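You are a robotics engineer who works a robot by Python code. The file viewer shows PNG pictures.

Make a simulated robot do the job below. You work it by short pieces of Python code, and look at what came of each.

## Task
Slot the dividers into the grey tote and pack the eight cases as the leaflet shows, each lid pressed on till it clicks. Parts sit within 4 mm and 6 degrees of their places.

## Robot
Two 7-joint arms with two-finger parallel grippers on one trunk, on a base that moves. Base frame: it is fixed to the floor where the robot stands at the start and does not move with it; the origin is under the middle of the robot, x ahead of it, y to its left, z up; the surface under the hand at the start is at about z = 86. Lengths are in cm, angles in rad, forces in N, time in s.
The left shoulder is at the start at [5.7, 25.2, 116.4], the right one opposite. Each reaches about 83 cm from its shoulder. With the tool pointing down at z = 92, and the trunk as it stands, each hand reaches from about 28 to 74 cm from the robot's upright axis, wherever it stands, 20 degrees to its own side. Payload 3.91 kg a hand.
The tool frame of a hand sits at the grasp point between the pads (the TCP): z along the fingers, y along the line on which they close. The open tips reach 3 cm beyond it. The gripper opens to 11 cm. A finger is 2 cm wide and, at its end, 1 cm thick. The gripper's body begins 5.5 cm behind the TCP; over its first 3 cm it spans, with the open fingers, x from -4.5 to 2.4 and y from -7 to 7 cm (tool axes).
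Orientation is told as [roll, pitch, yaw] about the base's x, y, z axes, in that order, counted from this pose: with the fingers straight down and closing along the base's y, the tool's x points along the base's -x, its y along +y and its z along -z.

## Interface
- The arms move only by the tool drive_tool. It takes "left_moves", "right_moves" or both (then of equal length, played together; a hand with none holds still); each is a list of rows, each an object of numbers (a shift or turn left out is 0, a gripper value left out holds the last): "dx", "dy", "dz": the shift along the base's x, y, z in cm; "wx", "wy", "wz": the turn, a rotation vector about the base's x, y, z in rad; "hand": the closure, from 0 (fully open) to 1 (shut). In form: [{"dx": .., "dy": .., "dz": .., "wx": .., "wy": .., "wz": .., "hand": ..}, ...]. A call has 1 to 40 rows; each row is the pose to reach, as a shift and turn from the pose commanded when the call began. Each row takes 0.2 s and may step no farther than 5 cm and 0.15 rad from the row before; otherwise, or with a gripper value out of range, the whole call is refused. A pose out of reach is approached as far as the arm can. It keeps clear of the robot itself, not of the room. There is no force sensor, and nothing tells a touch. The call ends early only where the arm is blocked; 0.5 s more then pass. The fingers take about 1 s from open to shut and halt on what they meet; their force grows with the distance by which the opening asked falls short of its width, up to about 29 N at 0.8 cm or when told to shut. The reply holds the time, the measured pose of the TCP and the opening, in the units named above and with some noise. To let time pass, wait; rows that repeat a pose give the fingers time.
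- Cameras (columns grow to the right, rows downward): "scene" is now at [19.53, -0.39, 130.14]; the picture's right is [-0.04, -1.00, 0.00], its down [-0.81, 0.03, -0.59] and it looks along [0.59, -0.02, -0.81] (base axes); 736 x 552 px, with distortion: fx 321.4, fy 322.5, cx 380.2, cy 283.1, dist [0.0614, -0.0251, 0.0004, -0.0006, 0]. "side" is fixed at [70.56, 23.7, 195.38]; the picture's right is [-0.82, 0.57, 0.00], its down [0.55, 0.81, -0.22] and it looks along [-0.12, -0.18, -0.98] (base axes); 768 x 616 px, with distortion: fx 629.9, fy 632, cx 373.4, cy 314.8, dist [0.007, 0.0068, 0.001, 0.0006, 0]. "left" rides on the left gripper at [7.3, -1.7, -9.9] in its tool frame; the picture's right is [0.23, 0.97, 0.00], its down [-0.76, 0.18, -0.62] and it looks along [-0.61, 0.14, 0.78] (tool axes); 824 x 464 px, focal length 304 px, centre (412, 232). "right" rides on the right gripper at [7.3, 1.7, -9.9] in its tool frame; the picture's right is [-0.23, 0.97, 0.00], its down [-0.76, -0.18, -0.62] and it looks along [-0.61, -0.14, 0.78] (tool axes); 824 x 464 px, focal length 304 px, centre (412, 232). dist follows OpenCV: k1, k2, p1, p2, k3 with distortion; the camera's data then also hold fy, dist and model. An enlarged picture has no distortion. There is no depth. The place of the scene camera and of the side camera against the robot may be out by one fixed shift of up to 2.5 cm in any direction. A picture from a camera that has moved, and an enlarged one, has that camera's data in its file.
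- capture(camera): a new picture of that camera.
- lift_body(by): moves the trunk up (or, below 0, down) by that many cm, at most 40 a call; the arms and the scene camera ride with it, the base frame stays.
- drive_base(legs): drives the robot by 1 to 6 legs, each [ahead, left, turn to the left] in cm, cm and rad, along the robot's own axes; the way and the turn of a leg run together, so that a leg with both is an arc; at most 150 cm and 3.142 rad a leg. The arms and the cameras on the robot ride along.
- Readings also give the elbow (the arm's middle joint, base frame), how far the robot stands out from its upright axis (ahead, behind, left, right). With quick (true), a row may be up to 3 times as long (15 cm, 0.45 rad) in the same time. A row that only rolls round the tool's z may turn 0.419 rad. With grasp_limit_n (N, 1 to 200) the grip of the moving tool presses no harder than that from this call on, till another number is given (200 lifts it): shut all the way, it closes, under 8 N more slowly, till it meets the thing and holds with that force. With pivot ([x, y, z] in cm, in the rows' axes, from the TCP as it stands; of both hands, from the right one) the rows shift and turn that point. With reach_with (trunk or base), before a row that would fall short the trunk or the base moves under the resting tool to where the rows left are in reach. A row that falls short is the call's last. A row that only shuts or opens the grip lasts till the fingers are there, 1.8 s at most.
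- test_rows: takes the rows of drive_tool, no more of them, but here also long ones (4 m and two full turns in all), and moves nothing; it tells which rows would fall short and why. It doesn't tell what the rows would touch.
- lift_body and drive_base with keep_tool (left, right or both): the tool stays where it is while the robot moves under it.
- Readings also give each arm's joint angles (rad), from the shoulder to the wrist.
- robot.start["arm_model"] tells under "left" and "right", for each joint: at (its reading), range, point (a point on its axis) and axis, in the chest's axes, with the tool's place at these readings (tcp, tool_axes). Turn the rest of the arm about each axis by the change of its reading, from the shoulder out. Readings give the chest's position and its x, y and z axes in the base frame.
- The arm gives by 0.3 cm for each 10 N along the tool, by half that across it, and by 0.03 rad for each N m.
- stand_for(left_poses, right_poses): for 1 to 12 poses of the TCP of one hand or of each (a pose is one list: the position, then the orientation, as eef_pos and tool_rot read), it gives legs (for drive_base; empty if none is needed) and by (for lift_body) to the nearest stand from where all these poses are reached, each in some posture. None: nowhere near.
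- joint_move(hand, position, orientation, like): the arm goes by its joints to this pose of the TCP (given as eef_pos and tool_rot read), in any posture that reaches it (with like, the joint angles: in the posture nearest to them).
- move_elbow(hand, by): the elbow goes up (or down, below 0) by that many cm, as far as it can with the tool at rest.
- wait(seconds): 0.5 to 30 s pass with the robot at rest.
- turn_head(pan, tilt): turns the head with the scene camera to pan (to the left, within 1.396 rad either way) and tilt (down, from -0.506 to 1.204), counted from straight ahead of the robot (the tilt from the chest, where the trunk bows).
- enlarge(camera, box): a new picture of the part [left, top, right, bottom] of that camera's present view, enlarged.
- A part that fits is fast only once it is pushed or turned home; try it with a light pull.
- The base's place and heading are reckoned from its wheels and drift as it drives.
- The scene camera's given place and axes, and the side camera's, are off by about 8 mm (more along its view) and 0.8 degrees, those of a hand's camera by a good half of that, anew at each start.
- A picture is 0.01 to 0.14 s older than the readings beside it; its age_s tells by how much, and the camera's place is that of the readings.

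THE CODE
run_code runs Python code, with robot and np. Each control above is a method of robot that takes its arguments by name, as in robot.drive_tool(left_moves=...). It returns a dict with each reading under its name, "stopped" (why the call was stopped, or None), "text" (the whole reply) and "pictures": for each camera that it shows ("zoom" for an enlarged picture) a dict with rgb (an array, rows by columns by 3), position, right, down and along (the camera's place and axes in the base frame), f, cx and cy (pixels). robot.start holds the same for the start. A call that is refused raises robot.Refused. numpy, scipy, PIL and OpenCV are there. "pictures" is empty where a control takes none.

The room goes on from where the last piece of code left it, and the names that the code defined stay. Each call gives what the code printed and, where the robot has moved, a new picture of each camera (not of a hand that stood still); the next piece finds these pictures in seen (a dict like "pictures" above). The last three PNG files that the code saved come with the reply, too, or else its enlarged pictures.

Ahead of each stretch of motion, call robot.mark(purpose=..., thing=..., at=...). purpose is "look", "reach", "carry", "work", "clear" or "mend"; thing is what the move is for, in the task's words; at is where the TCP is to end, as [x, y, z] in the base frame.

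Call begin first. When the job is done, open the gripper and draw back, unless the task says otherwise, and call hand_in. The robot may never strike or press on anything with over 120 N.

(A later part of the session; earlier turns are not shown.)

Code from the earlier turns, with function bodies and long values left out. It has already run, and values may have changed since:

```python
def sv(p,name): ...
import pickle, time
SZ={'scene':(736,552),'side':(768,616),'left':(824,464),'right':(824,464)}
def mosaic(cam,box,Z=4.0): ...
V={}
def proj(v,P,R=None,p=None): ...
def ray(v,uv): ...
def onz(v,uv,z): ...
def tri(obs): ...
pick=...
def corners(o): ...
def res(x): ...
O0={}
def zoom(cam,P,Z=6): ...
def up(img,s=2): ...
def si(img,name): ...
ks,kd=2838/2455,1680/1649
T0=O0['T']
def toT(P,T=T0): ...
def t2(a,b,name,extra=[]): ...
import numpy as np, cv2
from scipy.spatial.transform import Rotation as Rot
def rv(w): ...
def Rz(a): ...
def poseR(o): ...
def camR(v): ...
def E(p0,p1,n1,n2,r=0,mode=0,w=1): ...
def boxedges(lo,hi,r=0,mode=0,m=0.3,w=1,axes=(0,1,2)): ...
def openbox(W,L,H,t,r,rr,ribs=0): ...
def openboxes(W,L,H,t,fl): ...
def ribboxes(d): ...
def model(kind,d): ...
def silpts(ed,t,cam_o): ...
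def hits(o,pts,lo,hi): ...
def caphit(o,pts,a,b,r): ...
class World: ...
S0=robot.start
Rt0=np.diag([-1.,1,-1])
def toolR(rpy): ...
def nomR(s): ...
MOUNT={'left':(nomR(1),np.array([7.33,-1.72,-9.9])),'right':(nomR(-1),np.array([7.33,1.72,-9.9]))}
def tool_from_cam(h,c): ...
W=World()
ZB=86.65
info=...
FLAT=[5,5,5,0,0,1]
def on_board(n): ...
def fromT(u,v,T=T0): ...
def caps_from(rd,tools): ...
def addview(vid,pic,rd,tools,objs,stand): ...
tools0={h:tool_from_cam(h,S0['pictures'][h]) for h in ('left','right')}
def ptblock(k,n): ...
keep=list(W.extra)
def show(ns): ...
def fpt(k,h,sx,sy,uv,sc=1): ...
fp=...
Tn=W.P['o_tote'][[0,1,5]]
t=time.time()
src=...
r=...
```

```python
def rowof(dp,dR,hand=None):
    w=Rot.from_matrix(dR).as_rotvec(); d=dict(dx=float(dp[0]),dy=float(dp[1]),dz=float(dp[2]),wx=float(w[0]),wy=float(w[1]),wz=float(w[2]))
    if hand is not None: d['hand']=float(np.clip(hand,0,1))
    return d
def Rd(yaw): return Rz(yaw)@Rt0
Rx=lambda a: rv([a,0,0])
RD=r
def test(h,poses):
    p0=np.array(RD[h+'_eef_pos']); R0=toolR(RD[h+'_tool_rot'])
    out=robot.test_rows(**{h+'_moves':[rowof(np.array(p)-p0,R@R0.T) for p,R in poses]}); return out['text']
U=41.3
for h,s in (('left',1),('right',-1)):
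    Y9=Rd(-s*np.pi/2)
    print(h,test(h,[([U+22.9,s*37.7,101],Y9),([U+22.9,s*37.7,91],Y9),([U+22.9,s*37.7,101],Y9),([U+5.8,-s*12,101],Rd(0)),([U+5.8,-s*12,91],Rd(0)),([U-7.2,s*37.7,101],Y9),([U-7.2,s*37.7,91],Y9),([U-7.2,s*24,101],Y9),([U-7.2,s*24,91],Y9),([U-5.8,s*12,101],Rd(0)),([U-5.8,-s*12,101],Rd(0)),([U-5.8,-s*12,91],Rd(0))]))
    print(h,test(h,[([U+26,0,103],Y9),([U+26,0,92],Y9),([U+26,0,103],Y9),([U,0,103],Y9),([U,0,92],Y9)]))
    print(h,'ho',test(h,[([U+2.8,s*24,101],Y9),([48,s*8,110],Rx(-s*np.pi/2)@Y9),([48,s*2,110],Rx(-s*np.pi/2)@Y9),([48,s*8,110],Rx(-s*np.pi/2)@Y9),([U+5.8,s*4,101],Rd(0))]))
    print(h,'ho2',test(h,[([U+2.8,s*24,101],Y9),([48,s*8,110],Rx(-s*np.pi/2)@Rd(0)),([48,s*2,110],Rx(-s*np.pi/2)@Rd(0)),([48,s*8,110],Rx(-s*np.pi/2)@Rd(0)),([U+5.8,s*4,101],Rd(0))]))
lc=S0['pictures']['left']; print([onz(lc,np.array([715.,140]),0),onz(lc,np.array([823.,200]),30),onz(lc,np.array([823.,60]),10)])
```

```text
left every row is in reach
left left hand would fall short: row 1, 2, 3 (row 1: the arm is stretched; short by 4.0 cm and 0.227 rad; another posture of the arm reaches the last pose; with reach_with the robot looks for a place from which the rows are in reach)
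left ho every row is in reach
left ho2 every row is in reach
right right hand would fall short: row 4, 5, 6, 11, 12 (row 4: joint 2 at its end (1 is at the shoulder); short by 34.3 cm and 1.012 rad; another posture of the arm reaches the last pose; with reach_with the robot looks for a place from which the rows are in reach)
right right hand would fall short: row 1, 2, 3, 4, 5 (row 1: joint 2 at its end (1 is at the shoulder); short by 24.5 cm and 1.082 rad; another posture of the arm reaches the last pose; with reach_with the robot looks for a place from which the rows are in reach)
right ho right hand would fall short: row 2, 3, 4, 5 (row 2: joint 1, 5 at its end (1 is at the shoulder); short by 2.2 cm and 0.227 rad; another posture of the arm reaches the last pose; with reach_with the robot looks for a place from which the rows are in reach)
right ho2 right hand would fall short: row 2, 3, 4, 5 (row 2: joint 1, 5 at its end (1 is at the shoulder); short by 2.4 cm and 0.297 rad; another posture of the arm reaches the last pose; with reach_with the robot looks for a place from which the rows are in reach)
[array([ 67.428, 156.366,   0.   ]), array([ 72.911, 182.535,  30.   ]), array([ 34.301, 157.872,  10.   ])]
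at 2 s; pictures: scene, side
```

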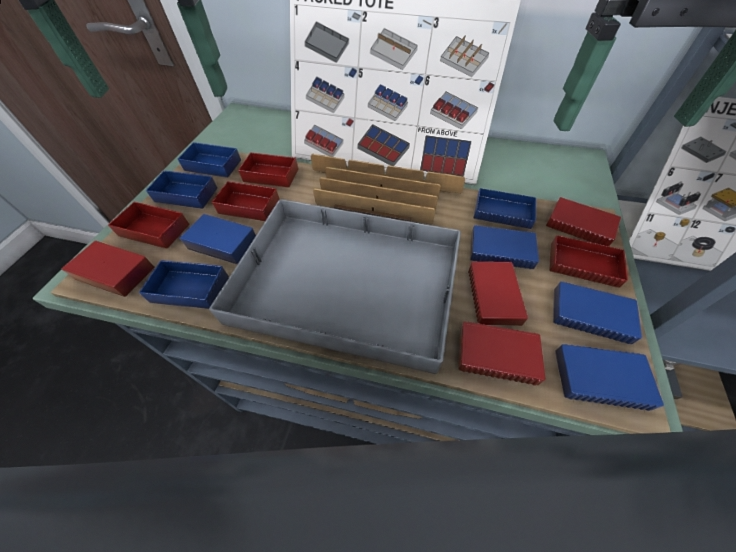

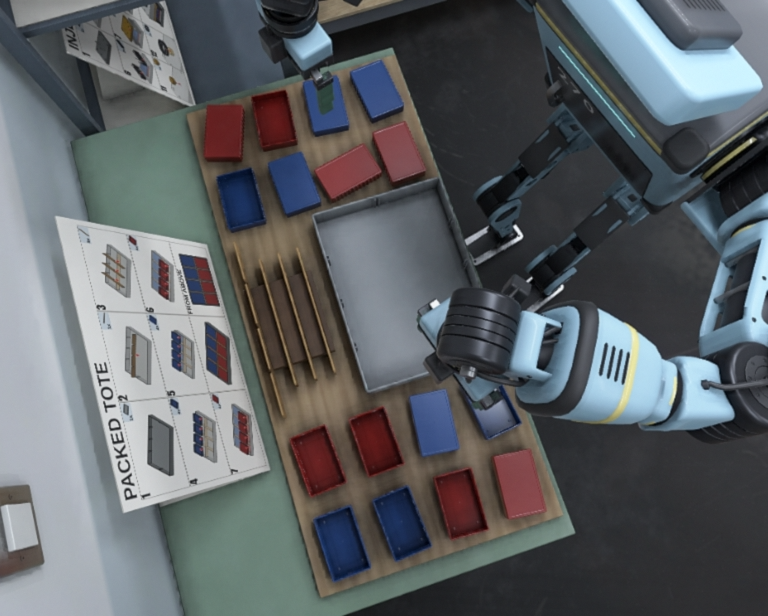

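```python
AM=S0['arm_model']
def fk(h,q,full=False):
    m=AM[h]; R=np.eye(3); p=np.zeros(3); pts=[]; axs=[]
    for i in range(7):
        a=np.array(m['axis'][i]); a/=np.linalg.norm(a); c=np.array(m['point'][i]); pts.append(R@c+p); axs.append(R@a)
        Ri=rv(a*(q[i]-m['at'][i])); p=p+R@(c-Ri@c); R=R@Ri
    A=np.array(RD['chest axes']).T; c0=np.array(RD['chest position'])
    P=A@(R@np.array(m['tcp'])+p)+c0; Rt=A@R@np.array(m['tool_axes']).T
    return (P,Rt,np.array(pts)@A.T+c0,np.array(axs)@A.T) if full else (P,Rt)
def ik(h,p,R,q0,it=60,pull=None):
    q=np.array(q0,float); lim=np.array(AM[h]['range'])
    for _ in range(it):
        P,Rt,pts,axs=fk(h,q,True); e=np.r_[p-P,30*Rot.from_matrix(R@Rt.T).as_rotvec()]
        J=np.r_[np.cross(axs,P-pts).T,30*axs.T]; Ji=J.T@np.linalg.inv(J@J.T+1.0*np.eye(6))
        dq=Ji@e
        if pull is not None: dq+=(np.eye(7)-Ji@J)@(pull-q)*0.3
        dq*=min(1,0.3/max(np.abs(dq).max(),1e-9)); q=np.clip(q+dq,lim[:,0]+.02,lim[:,1]-.02)
    return q,np.linalg.norm(e)
print(fk('right',RD['right_joint angles'],True)[:3])
for x in (62,64,66,68,70,73,76,80):
    print(x,robot.stand_for(right_poses=[[x,0,92,0,0,np.pi/2],[x,0,100,0,0,np.pi/2]])['text'].replace('\n',' '))
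# shelf upright: planes through two cameras
def vline(obs):
    A=[];b=[]
    for v,uv in obs:
        d=ray(v,np.array(uv,float)); n=np.array([-d[1],d[0]]); A.append(n); b.append(n@v['position'][:2])
    return np.linalg.lstsq(np.array(A),np.array(b),rcond=None)[0]
print(vline([(V['scene0'],np.array([2400,905])*ks),(V['right0'],[50,200])]),vline([(V['scene0'],np.array([2400,1010])*ks),(V['right0'],[50,280])]))
```

```text
(array([ 48.121, -26.62 , 116.356]), array([[-1.   ,  0.002,  0.001],
       [ 0.002,  1.   ,  0.001],
       [-0.001,  0.001, -1.   ]]), array([[  5.736, -18.27 , 116.384],
       [  5.736, -25.27 , 116.384],
       [ 10.228, -31.642, 122.623],
       [ 23.204, -44.818, 137.097],
       [ 32.325, -40.132, 137.802],
       [ 48.092, -26.649, 135.356],
       [ 48.101, -26.641, 129.855]]))
62 legs: [[7.5, 15.0, 0.0]] by: 0.0
64 legs: [[0.0, 0.0, 0.524]] by: 0.0
66 legs: [[7.5, 7.5, 0.0], [0.0, 0.0, 0.262]] by: 0.0
68 legs: [[7.5, 7.5, 0.0], [0.0, 0.0, 0.262]] by: 0.0
70 legs: [[7.5, 15.0, 0.0], [0.0, 0.0, 0.262]] by: 0.0
73 legs: [[7.5, 7.5, 0.0], [0.0, 0.0, 0.524]] by: 0.0
76 legs: [[7.5, 15.0, 0.0], [0.0, 0.0, 0.524]] by: 0.0
80 legs: [[7.5, 7.5, 0.0], [0.0, 0.0, 1.047]] by: 0.0
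[ 41.05  -40.331] [ 43.758 -52.062]
at 2 s; pictures: scene, side
```

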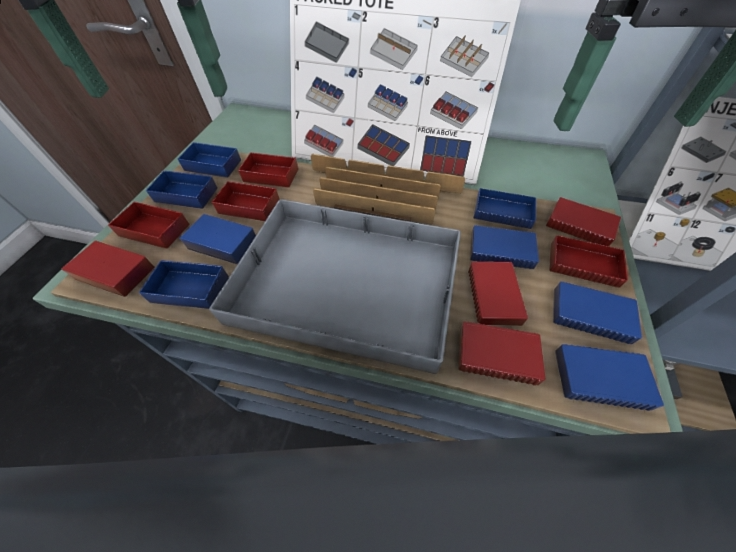

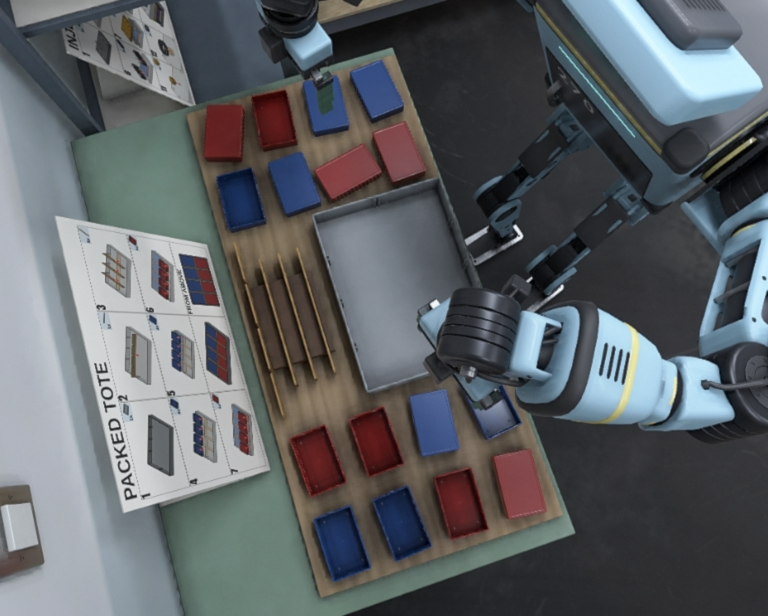

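```python
za=robot.enlarge(camera='side',box=[0,0,420,200])['pictures']['zoom']; si(up(za['rgb'],1.5),'a.png')
zb=robot.enlarge(camera='scene',box=[560,0,736,440])['pictures']['zoom']; si(up(zb['rgb'],1.5),'b.png')
zc=robot.enlarge(camera='right',box=[0,0,330,464])['pictures']['zoom']; si(up(zc['rgb'],1.5),'c.png')
```

```text
at 2 s; pictures: a.png, b.png, c.png
```

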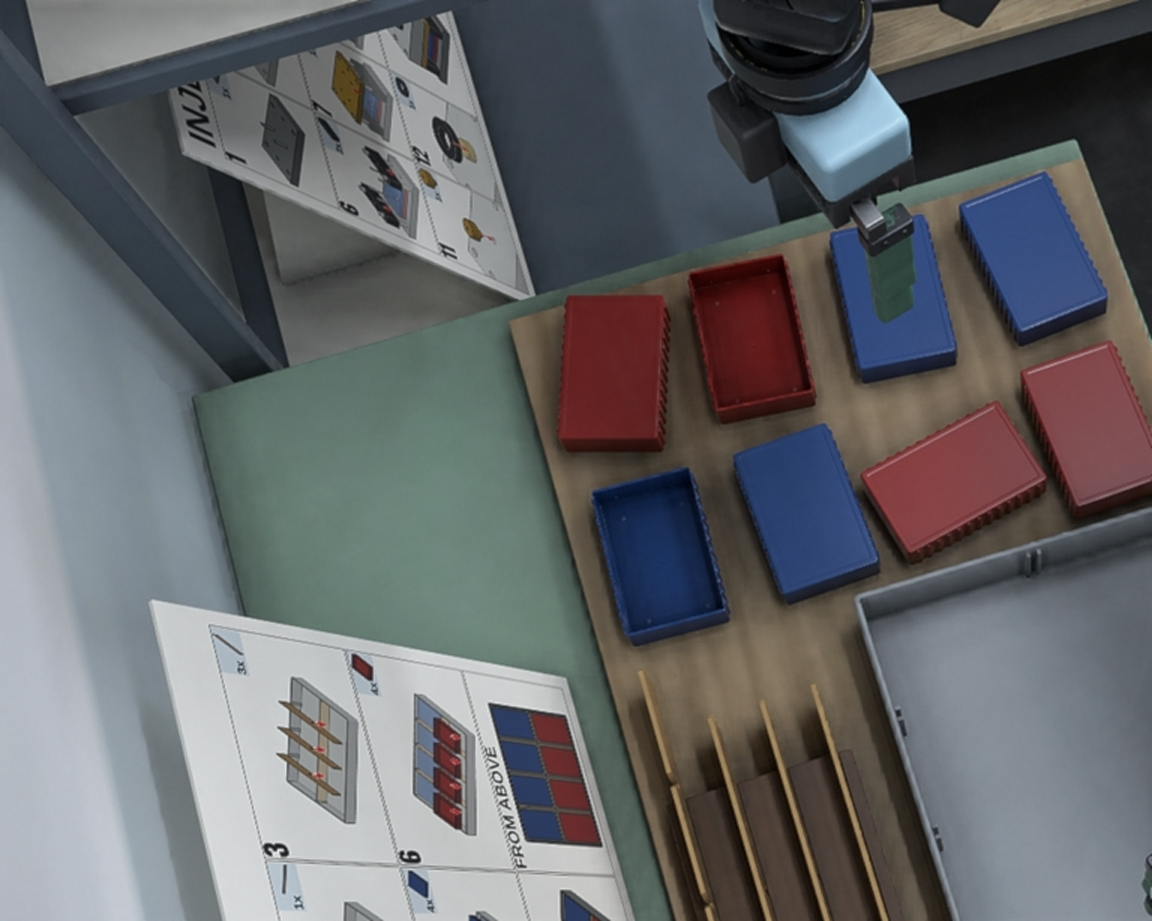

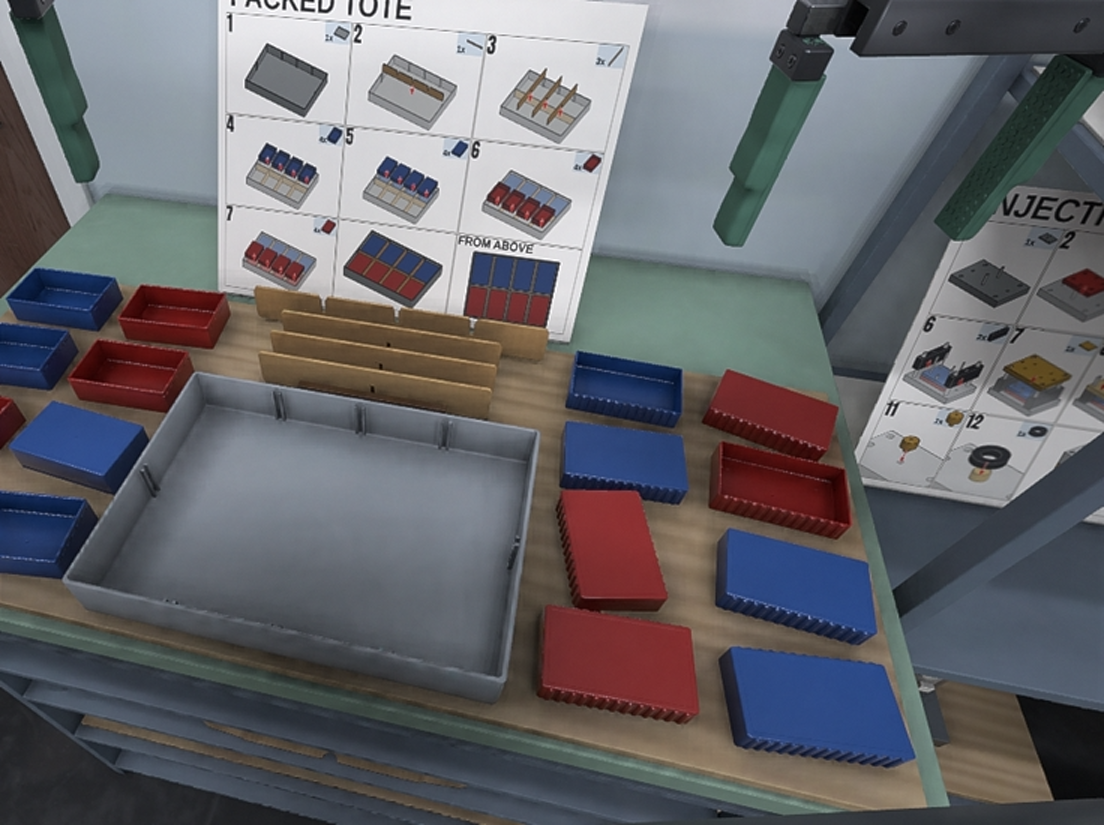

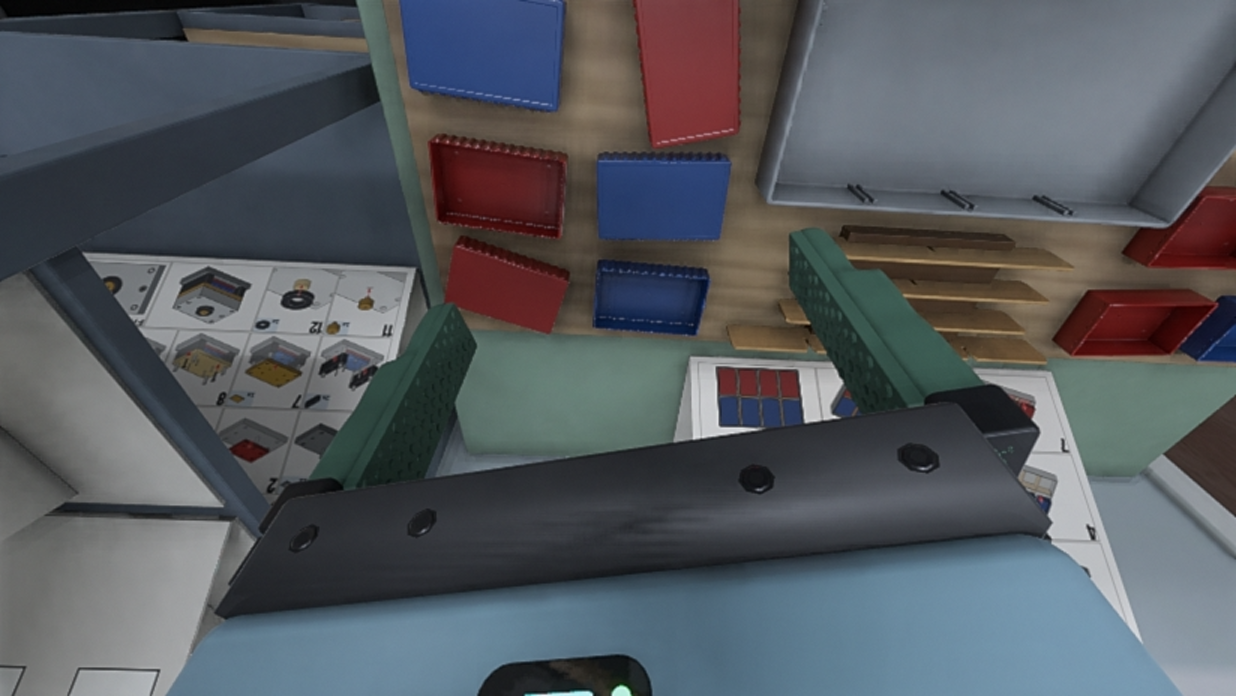

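```python
TT=lambda: W.P['o_tote'][[0,1,5]]
def cal(z,vid):
    z=dict(z); z['R'],z['p']=W.vpose(W.views[vid]); z['position']=z['p']; return z
a_,b_,c_=cal(za,'side0'),cal(zb,'scene0'),cal(zc,'right0')
bp=vline([(a_,np.array([120,270])/1.5),(b_,np.array([905,175])/1.5)]); print('back post',bp,toT(bp,TT()))
P,e=tri([(a_,np.array([533,296])/1.5),(c_,np.array([418,267])/1.5)]); print('other leaflet',toT(P,TT()),e)
for v,uv in ((b_,[1000,512]),(b_,[1000,565]),(c_,[100,135]),(c_,[100,245])):
    d=ray(v,np.array(uv)/1.5); p0=toT(v['p'][:2],TT()); p1=toT(v['p'][:2]+d[:2],TT()); dd=p1-p0
    print([np.round(p0+dd*(vv-p0[1])/dd[1],1) for vv in (-50,-54,-58)])
qL=np.array(RD['left_joint angles'])
for U in (36,38,40):
    print('U',U)
    for nm,p,R in (('DL',[U+26.2,0,92.5],Rd(np.pi/2)),('DLup',[U+26.2,0,98],Rd(np.pi/2)),('far',[U+23,-37.7,92],Rd(np.pi/2)),('near',[U-7.2,-24,92],Rd(np.pi/2)),('nearup',[U-7.2,-24,101],Rd(np.pi/2)),('cell',[U-5.8,-12,100],Rd(0)),('cell2',[U-5.8,12,100],Rd(0))):
        q,e=ik('right',np.array(p,float),R,[1.8,0.5,-1.3,1.4,1.8,-1.6,0.5]); print(nm,q,round(e,2),fk('right',q,True)[2][3])
```

```text
back post [ 82.809 -58.631] [ 49.896 -48.86 ]
other leaflet [ 27.672 -52.006  77.308] [array([3.8, 4.9]), array([-3.2,  1.9])]
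[array([  8.9, -50. ]), array([ 13., -54.]), array([ 17., -58.])]
[array([  5.1, -50. ]), array([  8.7, -54. ]), array([ 12.4, -58. ])]
[array([  5.4, -50. ]), array([  6.6, -54. ]), array([  7.7, -58. ])]
[array([  9.1, -50. ]), array([ 11., -54.]), array([ 12.8, -58. ])]
U 36
DL [ 1.882 -0.077 -1.508  0.715  1.445 -1.535 -0.78 ] 0.0 [ 38.506 -19.724 112.974]
DLup [ 1.965 -0.068 -1.474  0.738  1.48  -1.618 -0.768] 0.0 [ 38.724 -20.002 115.823]
far [ 1.788  0.834 -1.397  1.279  1.434 -1.554 -1.137] 0.0 [ 29.894 -47.92  111.948]
near [ 1.646  1.133 -1.446  2.493  1.334 -1.592 -0.137] 3.72 [ 21.674 -54.147 111.052]
nearup [ 1.838  1.118 -1.238  2.493  1.702 -1.73  -0.1  ] 3.94 [ 22.799 -53.949 114.74 ]
cell [ 1.944  0.627 -1.421  2.433  1.639 -1.679  1.807] 0.0 [ 34.421 -42.377 115.49 ]
cell2 [ 2.    -0.138 -1.499  1.795  1.595 -1.638  1.934] 0.0 [ 38.278 -17.718 116.881]
U 38
DL [ 1.894 -0.21  -1.506  0.41   1.455 -1.518 -0.951] 0.0 [ 37.52  -15.388 113.485]
DLup [ 1.98  -0.189 -1.479  0.457  1.482 -1.602 -0.927] 0.0 [ 37.851 -16.056 116.303]
far [ 1.805  0.768 -1.404  1.156  1.434 -1.55  -1.193] 0.0 [ 31.367 -46.261 112.057]
near [ 1.658  1.108 -1.438  2.493  1.35  -1.592 -0.18 ] 0.79 [ 22.427 -53.714 111.031]
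nearup [ 1.839  1.094 -1.248  2.493  1.683 -1.736 -0.144] 1.17 [ 23.497 -53.515 114.622]
cell [ 1.944  0.634 -1.424  2.371  1.629 -1.681  1.737] 0.0 [ 34.29  -42.595 115.465]
cell2 [ 2.    -0.124 -1.5    1.746  1.592 -1.638  1.871] 0.0 [ 38.38  -18.17  116.888]
U 40
DL [ 1.907 -0.368 -1.5    0.055  1.463 -1.493 -1.146] 1.57 [ 35.608 -10.486 114.065]
DLup [ 1.998 -0.369 -1.48   0.055  1.48  -1.577 -1.147] 1.38 [ 35.68  -10.458 116.875]
far [ 1.822  0.695 -1.412  1.016  1.434 -1.545 -1.258] 0.0 [ 32.877 -44.305 112.221]
near [ 1.669  1.085 -1.432  2.444  1.363 -1.59  -0.224] 0.0 [ 23.106 -53.304 111.029]
nearup [ 1.84   1.071 -1.258  2.454  1.665 -1.741 -0.191] 0.0 [ 24.116 -53.11  114.53 ]
cell [ 1.943  0.637 -1.427  2.307  1.62  -1.682  1.67 ] 0.0 [ 34.247 -42.665 115.451]
cell2 [ 2.    -0.114 -1.501  1.692  1.588 -1.638  1.807] 0.0 [ 38.45  -18.503 116.898]
at 2 s; pictures: none, as the robot has not moved
```

```python
U=39.8
tail=[([U+15,-5,102],Rd(np.pi/2)),([U+5.8,12,100],Rd(0))]
for via in ([30,-40,100],[30,-38,105],[28,-36,100],[32,-42,98],[26,-38,110],[33,-36,96],[31,-37,96]):
    print(via,test('right',[(via,Rd(0.5))]+tail)[:150])
qR=np.array(RD['right_joint angles'])
def linpath(h,qa,qb,n=11):
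    out=[fk(h,qa+(qb-qa)*s,True) for s in np.linspace(0,1,n)]
    return np.array([o[0] for o in out]),np.array([o[2][5] for o in out]),np.array([o[2][3] for o in out])
qb,e=ik('right',np.array([38,-25,106.]),Rd(1.0),[1.8,0.5,-1.3,1.4,1.8,-1.6,0.5]); print(qb,e)
print(np.hstack(linpath('right',qR,qb)))
```

```text
[30, -40, 100] right hand would fall short: row 2, 3 (row 2: joint 2 at its end (1 is at the shoulder); short by 10.2 cm and 0.262 rad; another posture of the arm re
[30, -38, 105] right hand would fall short: row 2, 3 (row 2: joint 2 at its end (1 is at the shoulder); short by 10.4 cm and 0.279 rad; another posture of the arm re
[28, -36, 100] right hand would fall short: row 1 (row 1: joint 4 at its end (1 is at the shoulder); short by 0.9 cm and 0.017 rad; another posture of the arm reache
[32, -42, 98] right hand would fall short: row 2, 3 (row 2: joint 2 at its end (1 is at the shoulder); short by 10.2 cm and 0.262 rad; another posture of the arm re
[26, -38, 110] right hand would fall short: row 2, 3 (row 2: joint 2 at its end (1 is at the shoulder); short by 10.7 cm and 0.262 rad; another posture of the arm re
[33, -36, 96] right hand would fall short: row 2, 3 (row 2: joint 2 at its end (1 is at the shoulder); short by 10.4 cm and 0.279 rad; another posture of the arm re
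[31, -37, 96] right hand would fall short: row 2, 3 (row 2: joint 2 at its end (1 is at the shoulder); short by 10.4 cm and 0.279 rad; another posture of the arm re
[ 1.965  1.018 -1.239  2.239  1.756 -1.821  0.242] 2.231403226639475e-14
[[ 48.121 -26.62  116.356  48.092 -26.649 135.356  23.204 -44.818 137.097]
 [ 45.669 -35.274 118.131  44.837 -34.746 137.106  17.352 -48.787 137.079]
 [ 42.208 -41.828 117.934  41.099 -41.666 136.901  12.153 -52.216 135.066]
 [ 38.942 -45.812 115.877  37.841 -46.771 134.822   8.284 -54.987 131.44 ]
 [ 36.736 -47.105 112.675  35.836 -49.602 131.489   6.24  -57.006 126.818]
 [ 35.889 -45.921 109.296  35.395 -49.95  127.858   6.248 -58.208 121.962]
 [ 36.157 -42.765 106.588  36.27  -47.88  124.887   8.23  -58.564 117.664]
 [ 36.969 -38.334 105.019  37.757 -43.728 123.221  11.817 -58.076 114.629]
 [ 37.732 -33.414 104.608  38.97  -38.05  122.993  16.412 -56.786 113.366]
 [ 38.085 -28.759 105.059  39.165 -31.555 123.822  21.277 -54.76  114.121]
 [ 38.    -25.    106.     38.002 -25.005 125.001  25.654 -52.091 116.851]]
at 2 s; pictures: scene, side
```

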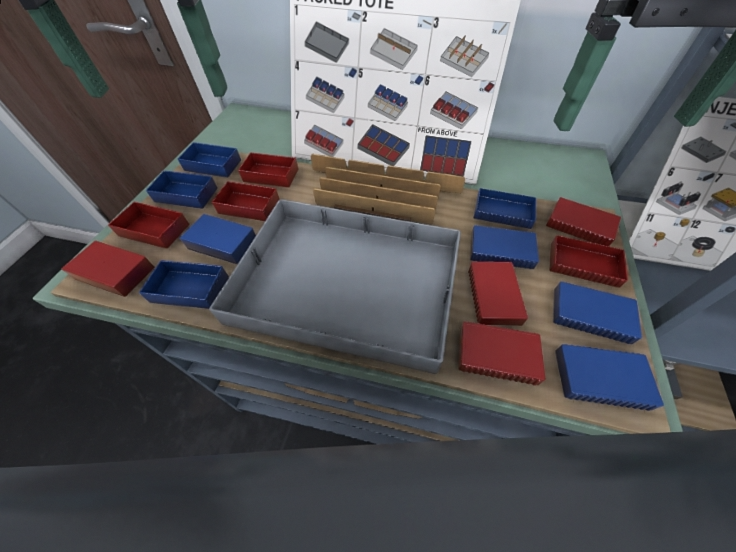

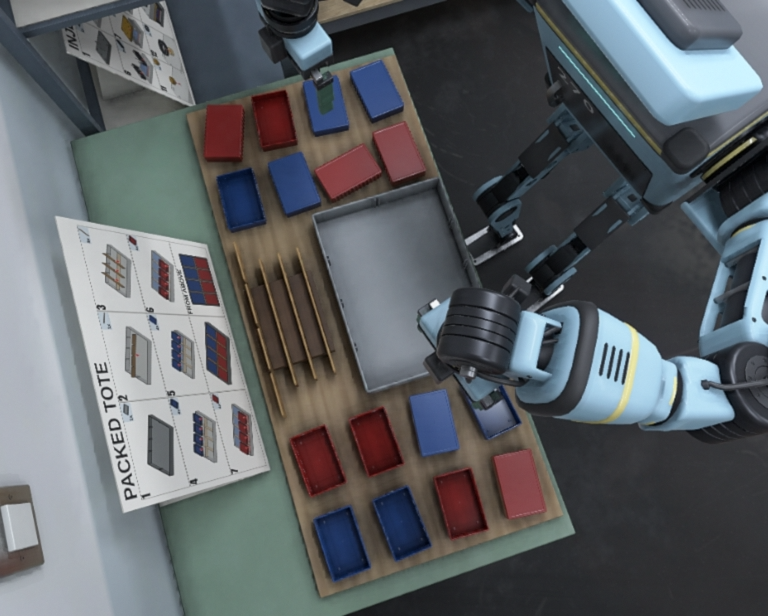

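```python
T=TT(); tgt=np.array(fromT(-39.5,0.5,T)); d=tgt-np.array([0.3,0.12]); th=T[2]
leg=(Rz(-th/2)[:2,:2]@d)/(np.sin(th/2)/(th/2)); print(tgt,leg,th)
robot.mark(purpose='reach',thing='long divider',at=[float(x) for x in W.P['o_DL'][:2]]+[92.5])
RD=robot.drive_base(legs=[[float(leg[0]),float(leg[1]),float(th)]]); print(RD['text'])
```

```text
[11.265 14.235] [ 8.84  15.606] -0.29006007268146017
time_s: 3.7
left_eef_pos: [69.13, 17.87, 117.1]
left_tool_rot: [0.002, 0.0, -0.283]
left_finger_gap: 10.99
left_joint angles: [2.339, 0.557, -1.515, 1.382, 1.824, -1.857, 0.869]
left_elbow: [54.77, 43.26, 126.61]
right_eef_pos: [49.75, -24.69, 116.38]
right_tool_rot: [0.001, -0.001, -0.286]
right_finger_gap: 11.0
right_joint angles: [-0.204, 2.45, 0.812, 1.716, 2.238, -1.454, 0.709]
right_elbow: [20.8, -34.81, 136.94]
trunk travel left (down, up): [-42.5, 8.9]
robot x, y, heading: [10.81, 13.96, -0.289]
stands out: [59.9, 28.0, 47.1, 53.0]
chest position: [14.73, 13.06, 117.26]
chest axes: [[0.8766, -0.2563, -0.4072], [0.2811, 0.9597, 0.001], [0.3906, -0.1153, 0.9133]]
head pan, tilt: [-0.042, 0.941]
at 4 s; pictures: scene, right, left, side
```

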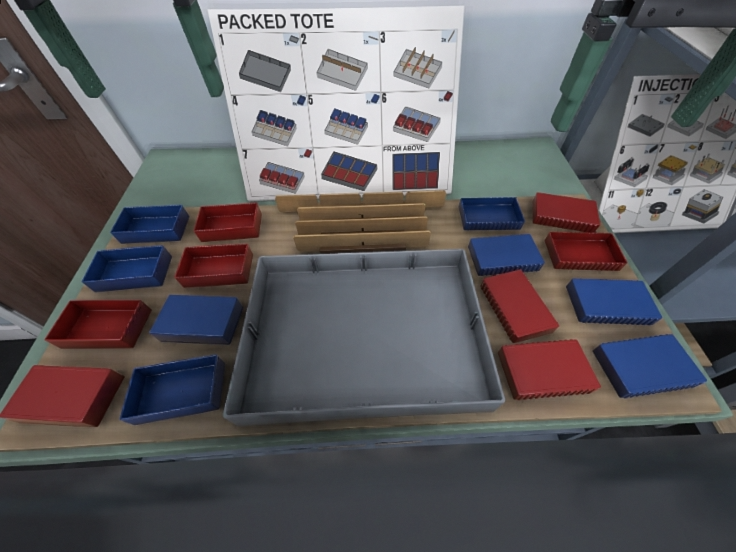

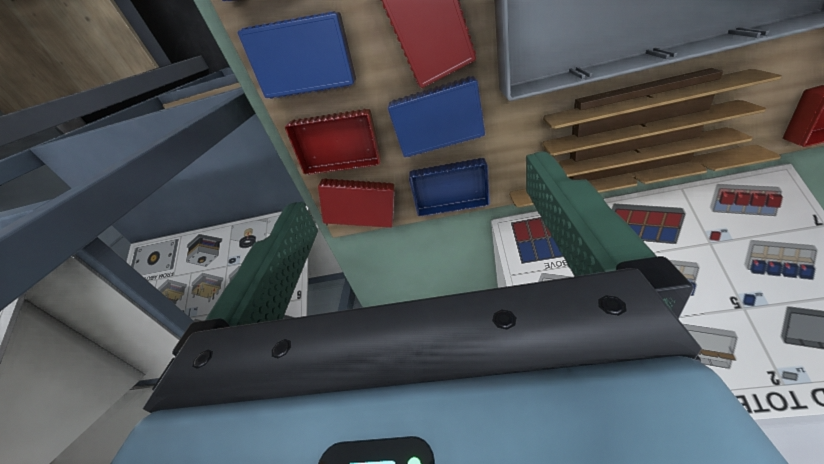

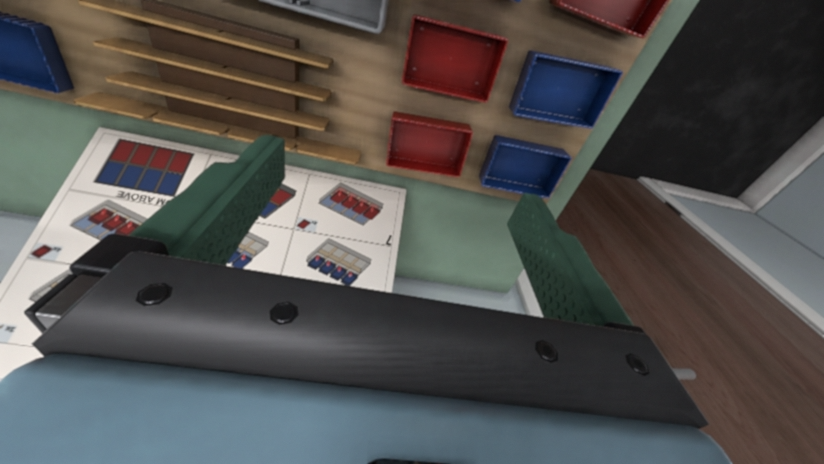

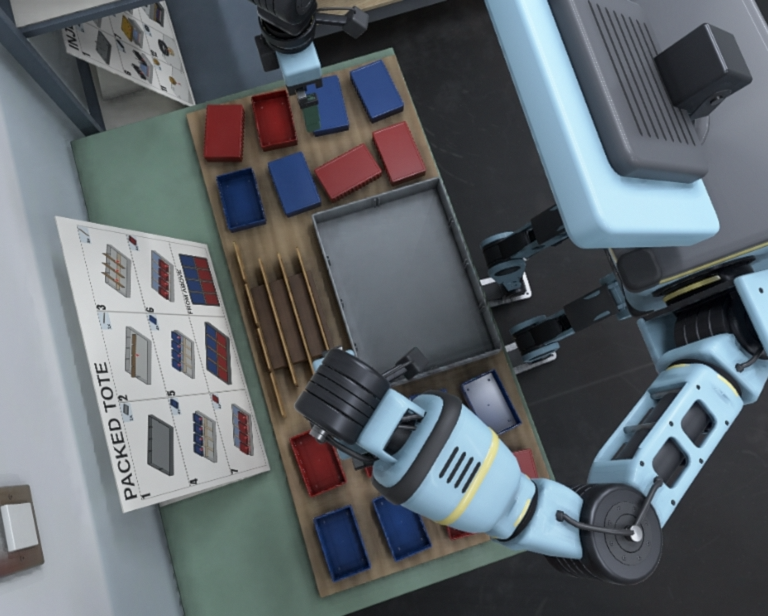

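```python
STAND=1; W.par('s_1',[0,0,0],[2,2,0.03]); NV=[0]
LIVE=[n for n in W.obj]
def curtools():
    cs={h:robot.capture(camera=h)['pictures'][h] for h in ('left','right')}
    return {h:tool_from_cam(h,cs[h]) for h in cs},cs
def snap(specs,objs=None):
    tools,cs=curtools(); NV[0]+=1; ids=[]
    for cam,box,Z in specs:
        vid='%s%d'%(cam,NV[0])
        while vid in W.views: vid+='b'
        addview(vid,mosaic(cam,box,Z),RD,tools,objs or LIVE,STAND); ids.append(vid)
    for h in tools:
        Rt,pt=tools[h]; print(h,'read-cam',Rt.T@(np.array(RD[h+'_eef_pos'])-pt),Rot.from_matrix(Rt.T@toolR(RD[h+'_tool_rot'])).as_rotvec()*1000)
    return ids
def quality(ids): return {k:(round(float(np.median(np.abs(r))),2),round(float(np.mean(np.abs(r)>2)),2),len(r)) for k in ids for r in [np.concatenate([W.resid(q) for q in W.meas if q[0]==k]+[[0]])]}
def fit(ids,free,rngs=(0.5,0.3,0.15,0.12),names=None):
    for rng in rngs:
        for k in ids: W.measure(k,rng=rng,names=names)
        W.solve(free,keys=[q for q in W.meas if q[0] in ids],it=2)
    print(quality(ids))
ids=snap([('scene',[0,0,736,440],3),('right',[180,0,824,350],3),('left',[0,0,700,350],2.5),('side',[170,30,590,610],3)])
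fit(ids,['s_1']+['v_'+k for k in ids],rngs=(0.8,0.5,0.3,0.15))
show(['s_1']+['v_'+k for k in ids])
W.solve(list(W.P),it=2); print(quality(W.views))
show([n for n in W.P if n[0] in 'mvs']+['o_board','o_tote','o_fleft','o_fright'])
```

```text
left read-cam [0.21  0.116 0.081] [-2.074  0.121 -1.886]
right read-cam [-0.125  0.168  0.016] [ 0.707  0.196 -0.162]
{'scene1': (0.35, 0.04, 2844), 'right1': (0.21, 0.01, 1401), 'left1': (0.37, 0.05, 1431), 'side1': (0.25, 0.02, 1488)}
s_1 [-0.273 -0.054 -0.003] [0.008 0.018 0.   ]
v_scene1 [ 0.057 -0.223  0.004 -0.001 -0.    -0.003] [0.007 0.012 0.008 0.    0.    0.   ]
v_right1 [ 0.043  0.07  -0.09   0.001  0.001 -0.   ] [0.013 0.014 0.011 0.    0.    0.   ]
v_left1 [ 0.027 -0.002 -0.063  0.002 -0.    -0.002] [0.014 0.014 0.01  0.    0.    0.   ]
v_side1 [0. 0. 0. 0. 0. 0.] [0. 0. 0. 0. 0. 0.]
{'scene0': (0.25, 0.01, 2790), 'side0': (0.29, 0.04, 2264), 'left0': (0.27, 0.02, 1612), 'right0': (0.23, 0.01, 1419), 'scene1': (0.3, 0.03, 2844), 'right1': (0.19, 0.01, 1401), 'left1': (0.27, 0.04, 1431), 'side1': (0.25, 0.02, 1488)}
m_scene [ 0.921  1.032 -1.445 -0.012  0.007  0.006] [0.046 0.054 0.071 0.    0.001 0.001]
m_side [ 0.817 -0.389 -0.363  0.003 -0.003 -0.002] [0.071 0.078 0.137 0.001 0.001 0.001]
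m_left [ 0.315 -0.027  0.34  -0.001  0.    -0.009] [0.047 0.052 0.056 0.001 0.001 0.001]
m_right [ 0.109 -0.248 -0.486  0.004 -0.009  0.   ] [0.048 0.051 0.058 0.001 0.001 0.001]
s_0 [0. 0. 0.] [0. 0. 0.]
v_scene0 [-0.063  0.106 -0.004  0.     0.     0.001] [0.015 0.016 0.015 0.    0.    0.   ]
v_side0 [0. 0. 0. 0. 0. 0.] [0. 0. 0. 0. 0. 0.]
v_left0 [-0.009 -0.022  0.049 -0.001 -0.     0.001] [0.016 0.015 0.013 0.    0.    0.   ]
v_right0 [-0.004 -0.004  0.025  0.    -0.     0.   ] [0.014 0.014 0.014 0.    0.    0.   ]
s_1 [-0.272 -0.052 -0.003] [0.018 0.026 0.   ]
v_scene1 [ 0.03  -0.12   0.004 -0.    -0.    -0.001] [0.015 0.016 0.015 0.    0.    0.   ]
v_right1 [ 0.037  0.062 -0.061  0.001  0.    -0.   ] [0.015 0.016 0.014 0.    0.    0.   ]
v_left1 [ 0.021 -0.002 -0.042  0.001 -0.    -0.001] [0.017 0.015 0.014 0.    0.    0.   ]
v_side1 [0. 0. 0. 0. 0. 0.] [0. 0. 0. 0. 0. 0.]
o_board [56.593  0.184 87.117  0.     0.    -0.29 ] [0.042 0.041 0.073 0.    0.    0.001]
o_tote [48.978  2.462 87.123  0.     0.    -0.291] [0.039 0.038 0.074 0.    0.    0.001]
o_fleft [ 0.08  -0.021 -0.019 -0.001 -0.     0.001] [0.041 0.047 0.036 0.001 0.001 0.001]
o_fright [-0.085  0.01   0.019 -0.    -0.001  0.001] [0.041 0.047 0.036 0.001 0.001 0.001]
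at 4 s; pictures: 170_zoom.png, 171_zoom.png, 172_zoom.png
```

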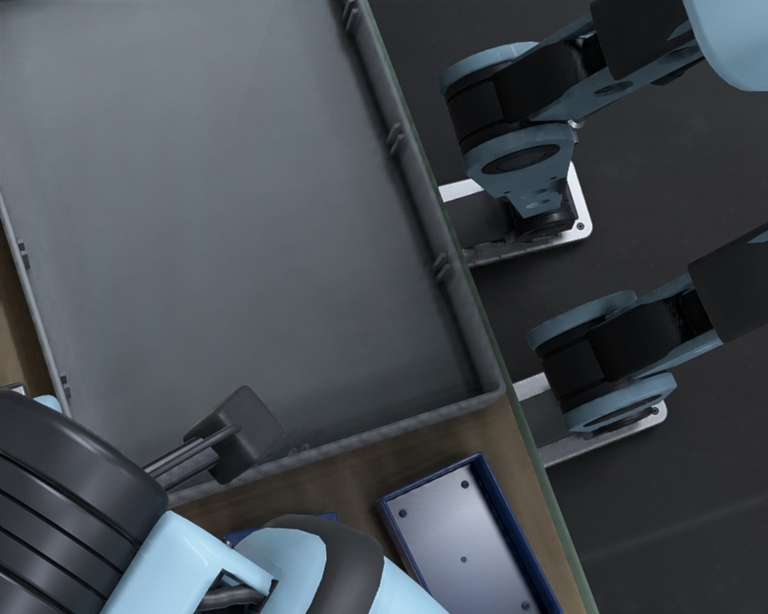

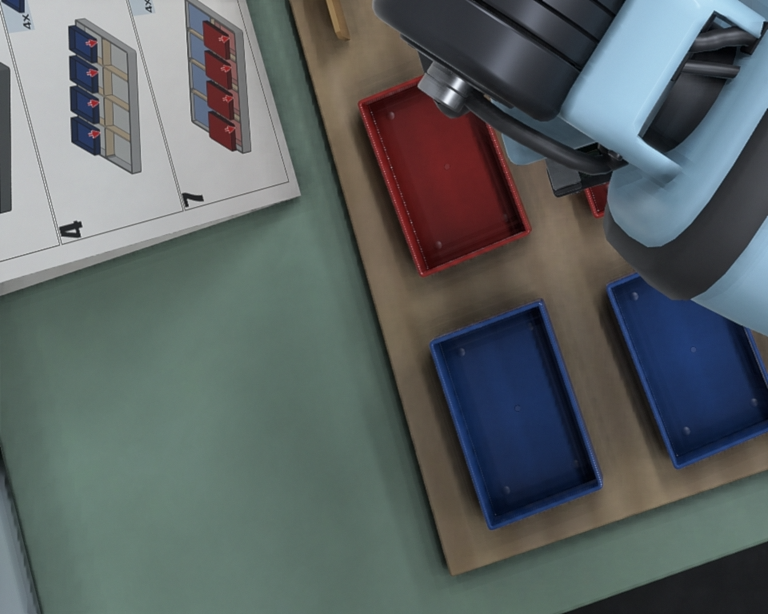

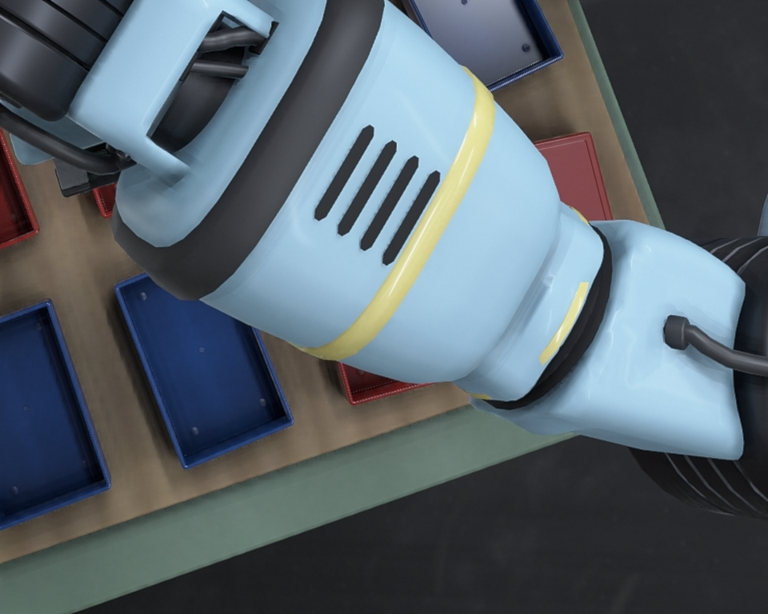

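```python
def tpose(s,h,v,P=None):
    P=P or s.P; Rt,pt=v['tools'][h]; st=P['s_%d'%v['stand']]; Rs=Rz(st[2]); e=P['h_%s%d'%(h,v['snap'])]
    return rv(e[3:])@Rs@Rt,Rs@pt+[st[0],st[1],0]+e[:3]
def vpose(s,v,P=None):
    P=P or s.P; m=P['m_'+v['cam']]
    if v['cam'] in MOUNT:
        Rt,pt=s.tpose(v['cam'],v,P); Rm,tm=MOUNT[v['cam']]; R0=Rt@Rm
        return R0@rv(m[3:]),pt+Rt@tm+R0@m[:3]
    R0=v['R0']; R=R0@rv(m[3:]); p=v['position']+R0@m[:3]
    if v['cam']=='side': return R,p
    e=P['v_scene%d'%v['snap']]; st=P['s_%d'%v['stand']]; Rs=Rz(st[2])
    return rv(e[3:])@Rs@R,Rs@p+[st[0],st[1],0]+e[:3]
def opose(s,n,v,P=None):
    P=P or s.P; ob=s.obj[n]; o=P['o_'+n]; R=poseR(o); p=o[:3]
    if ob.get('hand'): Rt,pt=s.tpose(ob['hand'],v,P); p=pt+Rt@p; R=Rt@R
    return R,p
src=src.replace("ps=['m_'+v['cam'],'v_'+v['id'],","ps=['m_'+v['cam']]+(['v_scene%d'%v['snap']] if v['cam']=='scene' else [])+['h_%s%d'%(h,v['snap']) for h in ('left','right') if h in (v['cam'],s.obj[key[1]].get('hand'))]+[")
def install():
    exec(src,globals()); World.tpose=tpose; World.vpose=vpose; World.opose=opose; W.__class__=World
install()
def avgtools(rd,tools):
    out={}
    for h,(Rt,pt) in tools.items():
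        R2=toolR(rd[h+'_tool_rot']); out[h]=(Rt@rv(0.5*Rot.from_matrix(Rt.T@R2).as_rotvec()),0.5*(pt+np.array(rd[h+'_eef_pos'])))
    return out
def newsnap(k):
    for h in ('left','right'): W.par('h_%s%d'%(h,k),np.zeros(6),[.07]*3+[.0015]*3)
    W.par('v_scene%d'%k,np.zeros(6),[.1]*3+[.002]*3)
for n in [n for n in W.P if n.startswith('v_')]: W.P.pop(n)
SN={}
for k,rd in ((0,S0),(1,RD)):
    newsnap(k); tl=avgtools(rd,W.views['scene%d'%k]['tools'])
    for c in SZ: W.views[c+str(k)].update(snap=k,tools=tl)
    SN[k]=dict(snap=k,tools=tl,stand=k,rd=rd)
for h in ('left','right'): W.par('o_f'+h,np.zeros(6),0)
def addview(vid,pic,rd,tools,objs,stand,k):
    v={q:pic[q] for q in ('cam','rgb','f','cx','cy','right','down','along')}; v['position']=np.array(pic['position'],float)
    v.update(id=vid,R0=camR(pic),tools=tools,gap={h:rd[h+'_finger_gap'] for h in tools},caps=caps_from(rd,tools),objs=list(objs),stand=stand,snap=k); W.views[vid]=v
def tiny(): si(np.zeros((8,8,3)),'none.png')
CMD={}
def snap(specs,objs=None):
    tools,cs=curtools(); tools=avgtools(RD,tools); NV[0]+=1; k=NV[0]; ids=[]; newsnap(k); SN[k]=dict(snap=k,tools=tools,stand=STAND,rd={a:b for a,b in RD.items() if a!='pictures'},cmd=dict(CMD))
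    for cam,box,Z in specs:
        vid='%s%d'%(cam,k)
        while vid in W.views: vid+='b'
        addview(vid,mosaic(cam,box,Z),RD,tools,objs or LIVE,STAND,k); ids.append(vid)
    tiny(); return ids
def sfree(k=None): k=NV[0] if k is None else k; return ['h_left%d'%k,'h_right%d'%k,'v_scene%d'%k]
for rng in (0.15,0.1):
    W.solve(list(W.P),it=2)
    for k in W.views: W.measure(k,rng=rng)
W.solve(list(W.P),it=2); print(quality(W.views))
show([n for n in W.P if n[0] in 'mvshd']+['o_board','o_tote'])
a_=cal(W.views['scene0'],'scene0'); c_=cal(W.views['right0'],'right0')
s1=cal(seen['scene'],'scene1') if 'scene' in seen else None
def rawcam(c,vid): 
    z=robot.capture(camera=c)['pictures'][c]; return cal(z,vid)
r1=rawcam('right','right1'); s1=rawcam('scene','scene1')
for nm,obs in (('near edge',[(a_,np.array([2400,1010])*ks),(c_,[50,135]),(r1,[100,175])]),('far edge',[(a_,np.array([2400,905])*ks),(c_,[50,280]),(r1,[100,228])])): print(nm,toT(vline(obs),TT()),toT(vline(obs[1:]),TT()))
for uv in ([690,275],[712,282]):
    d=ray(s1,np.array(uv,float)); p0=toT(s1['p'][:2],TT()); dd=toT(s1['p'][:2]+d[:2],TT())-p0; print([np.round(p0+dd*(vv-p0[1])/dd[1],1) for vv in (-49,-53)])
tiny()
```

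```text
{'scene0': (0.19, 0.01, 2781), 'side0': (0.28, 0.02, 2243), 'left0': (0.28, 0.01, 1601), 'right0': (0.21, 0.01, 1391), 'scene1': (0.27, 0.01, 2818), 'right1': (0.24, 0.01, 1394), 'left1': (0.29, 0.02, 1407), 'side1': (0.23, 0.01, 1488)}
m_scene [ 0.946  0.989 -1.475 -0.013  0.006  0.005] [0.083 0.088 0.1   0.001 0.001 0.002]
m_side [ 0.808 -0.435 -0.371  0.003 -0.004 -0.002] [0.079 0.083 0.136 0.001 0.001 0.001]
m_left [ 0.309  0.037  0.394 -0.     0.001 -0.01 ] [0.013 0.035 0.044 0.001 0.001 0.001]
m_right [ 0.061 -0.296 -0.564  0.003 -0.008 -0.001] [0.013 0.035 0.045 0.001 0.001 0.001]
s_0 [0. 0. 0.] [0. 0. 0.]
d_base [ 6.353 10.017  2.852  0.152  0.119  0.081] [0.01  0.015 0.013 0.006 0.012 0.015]
d_lid [ 6.639 10.607  2.181  0.15   0.144  0.074  0.031] [0.02  0.017 0.019 0.011 0.019 0.016 0.01 ]
d_tote [23.952 32.766  4.43   0.347  0.166  7.95   0.4    0.26   0.3    4.3  ] [0.035 0.047 0.021 0.01  0.018 0.    0.    0.    0.    0.   ]
d_board [41.822 89.621] [0.063 0.127]
d_long [ 0.31  31.781  4.04   8.075  0.406] [0.006 0.048 0.047 0.019 0.023]
d_short [ 0.313 23.035  4.058  0.     0.4  ] [0.003 0.034 0.049 0.    0.027]
d_finger [0.983 3.001 1.049 0.055 0.039] [0.007 0.049 0.012 0.019 0.009]
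d_rack [11.8 15.2  1.4] [0. 0. 0.]
s_1 [-0.226 -0.093 -0.005] [0.065 0.087 0.001]
h_left0 [-0.052 -0.057  0.06  -0.    -0.     0.   ] [0.053 0.057 0.036 0.001 0.001 0.001]
h_right0 [ 0.076  0.012  0.074 -0.001 -0.    -0.001] [0.053 0.057 0.036 0.001 0.001 0.001]
v_scene0 [-0.046  0.089 -0.007  0.    -0.     0.   ] [0.078 0.079 0.071 0.001 0.001 0.002]
h_left1 [-0.027  0.03  -0.014 -0.    -0.001 -0.002] [0.054 0.057 0.037 0.001 0.001 0.001]
h_right1 [ 0.02   0.019 -0.123  0.002 -0.002  0.001] [0.054 0.056 0.037 0.001 0.001 0.001]
v_scene1 [ 0.014 -0.099  0.008 -0.     0.    -0.   ] [0.078 0.079 0.071 0.001 0.001 0.002]
o_board [56.612  0.148 87.17   0.     0.    -0.29 ] [0.052 0.051 0.073 0.    0.    0.001]
o_tote [48.995  2.42  87.174  0.     0.    -0.29 ] [0.049 0.049 0.073 0.    0.    0.001]
near edge [  5.561 -50.991] [  8.522 -64.426]
far edge [  8.381 -49.698] [  7.571 -47.375]
[array([  4.6, -49. ]), array([  6.8, -53. ])]
[array([  2., -49.]), array([  4., -53.])]
at 4 s; pictures: none.png
```

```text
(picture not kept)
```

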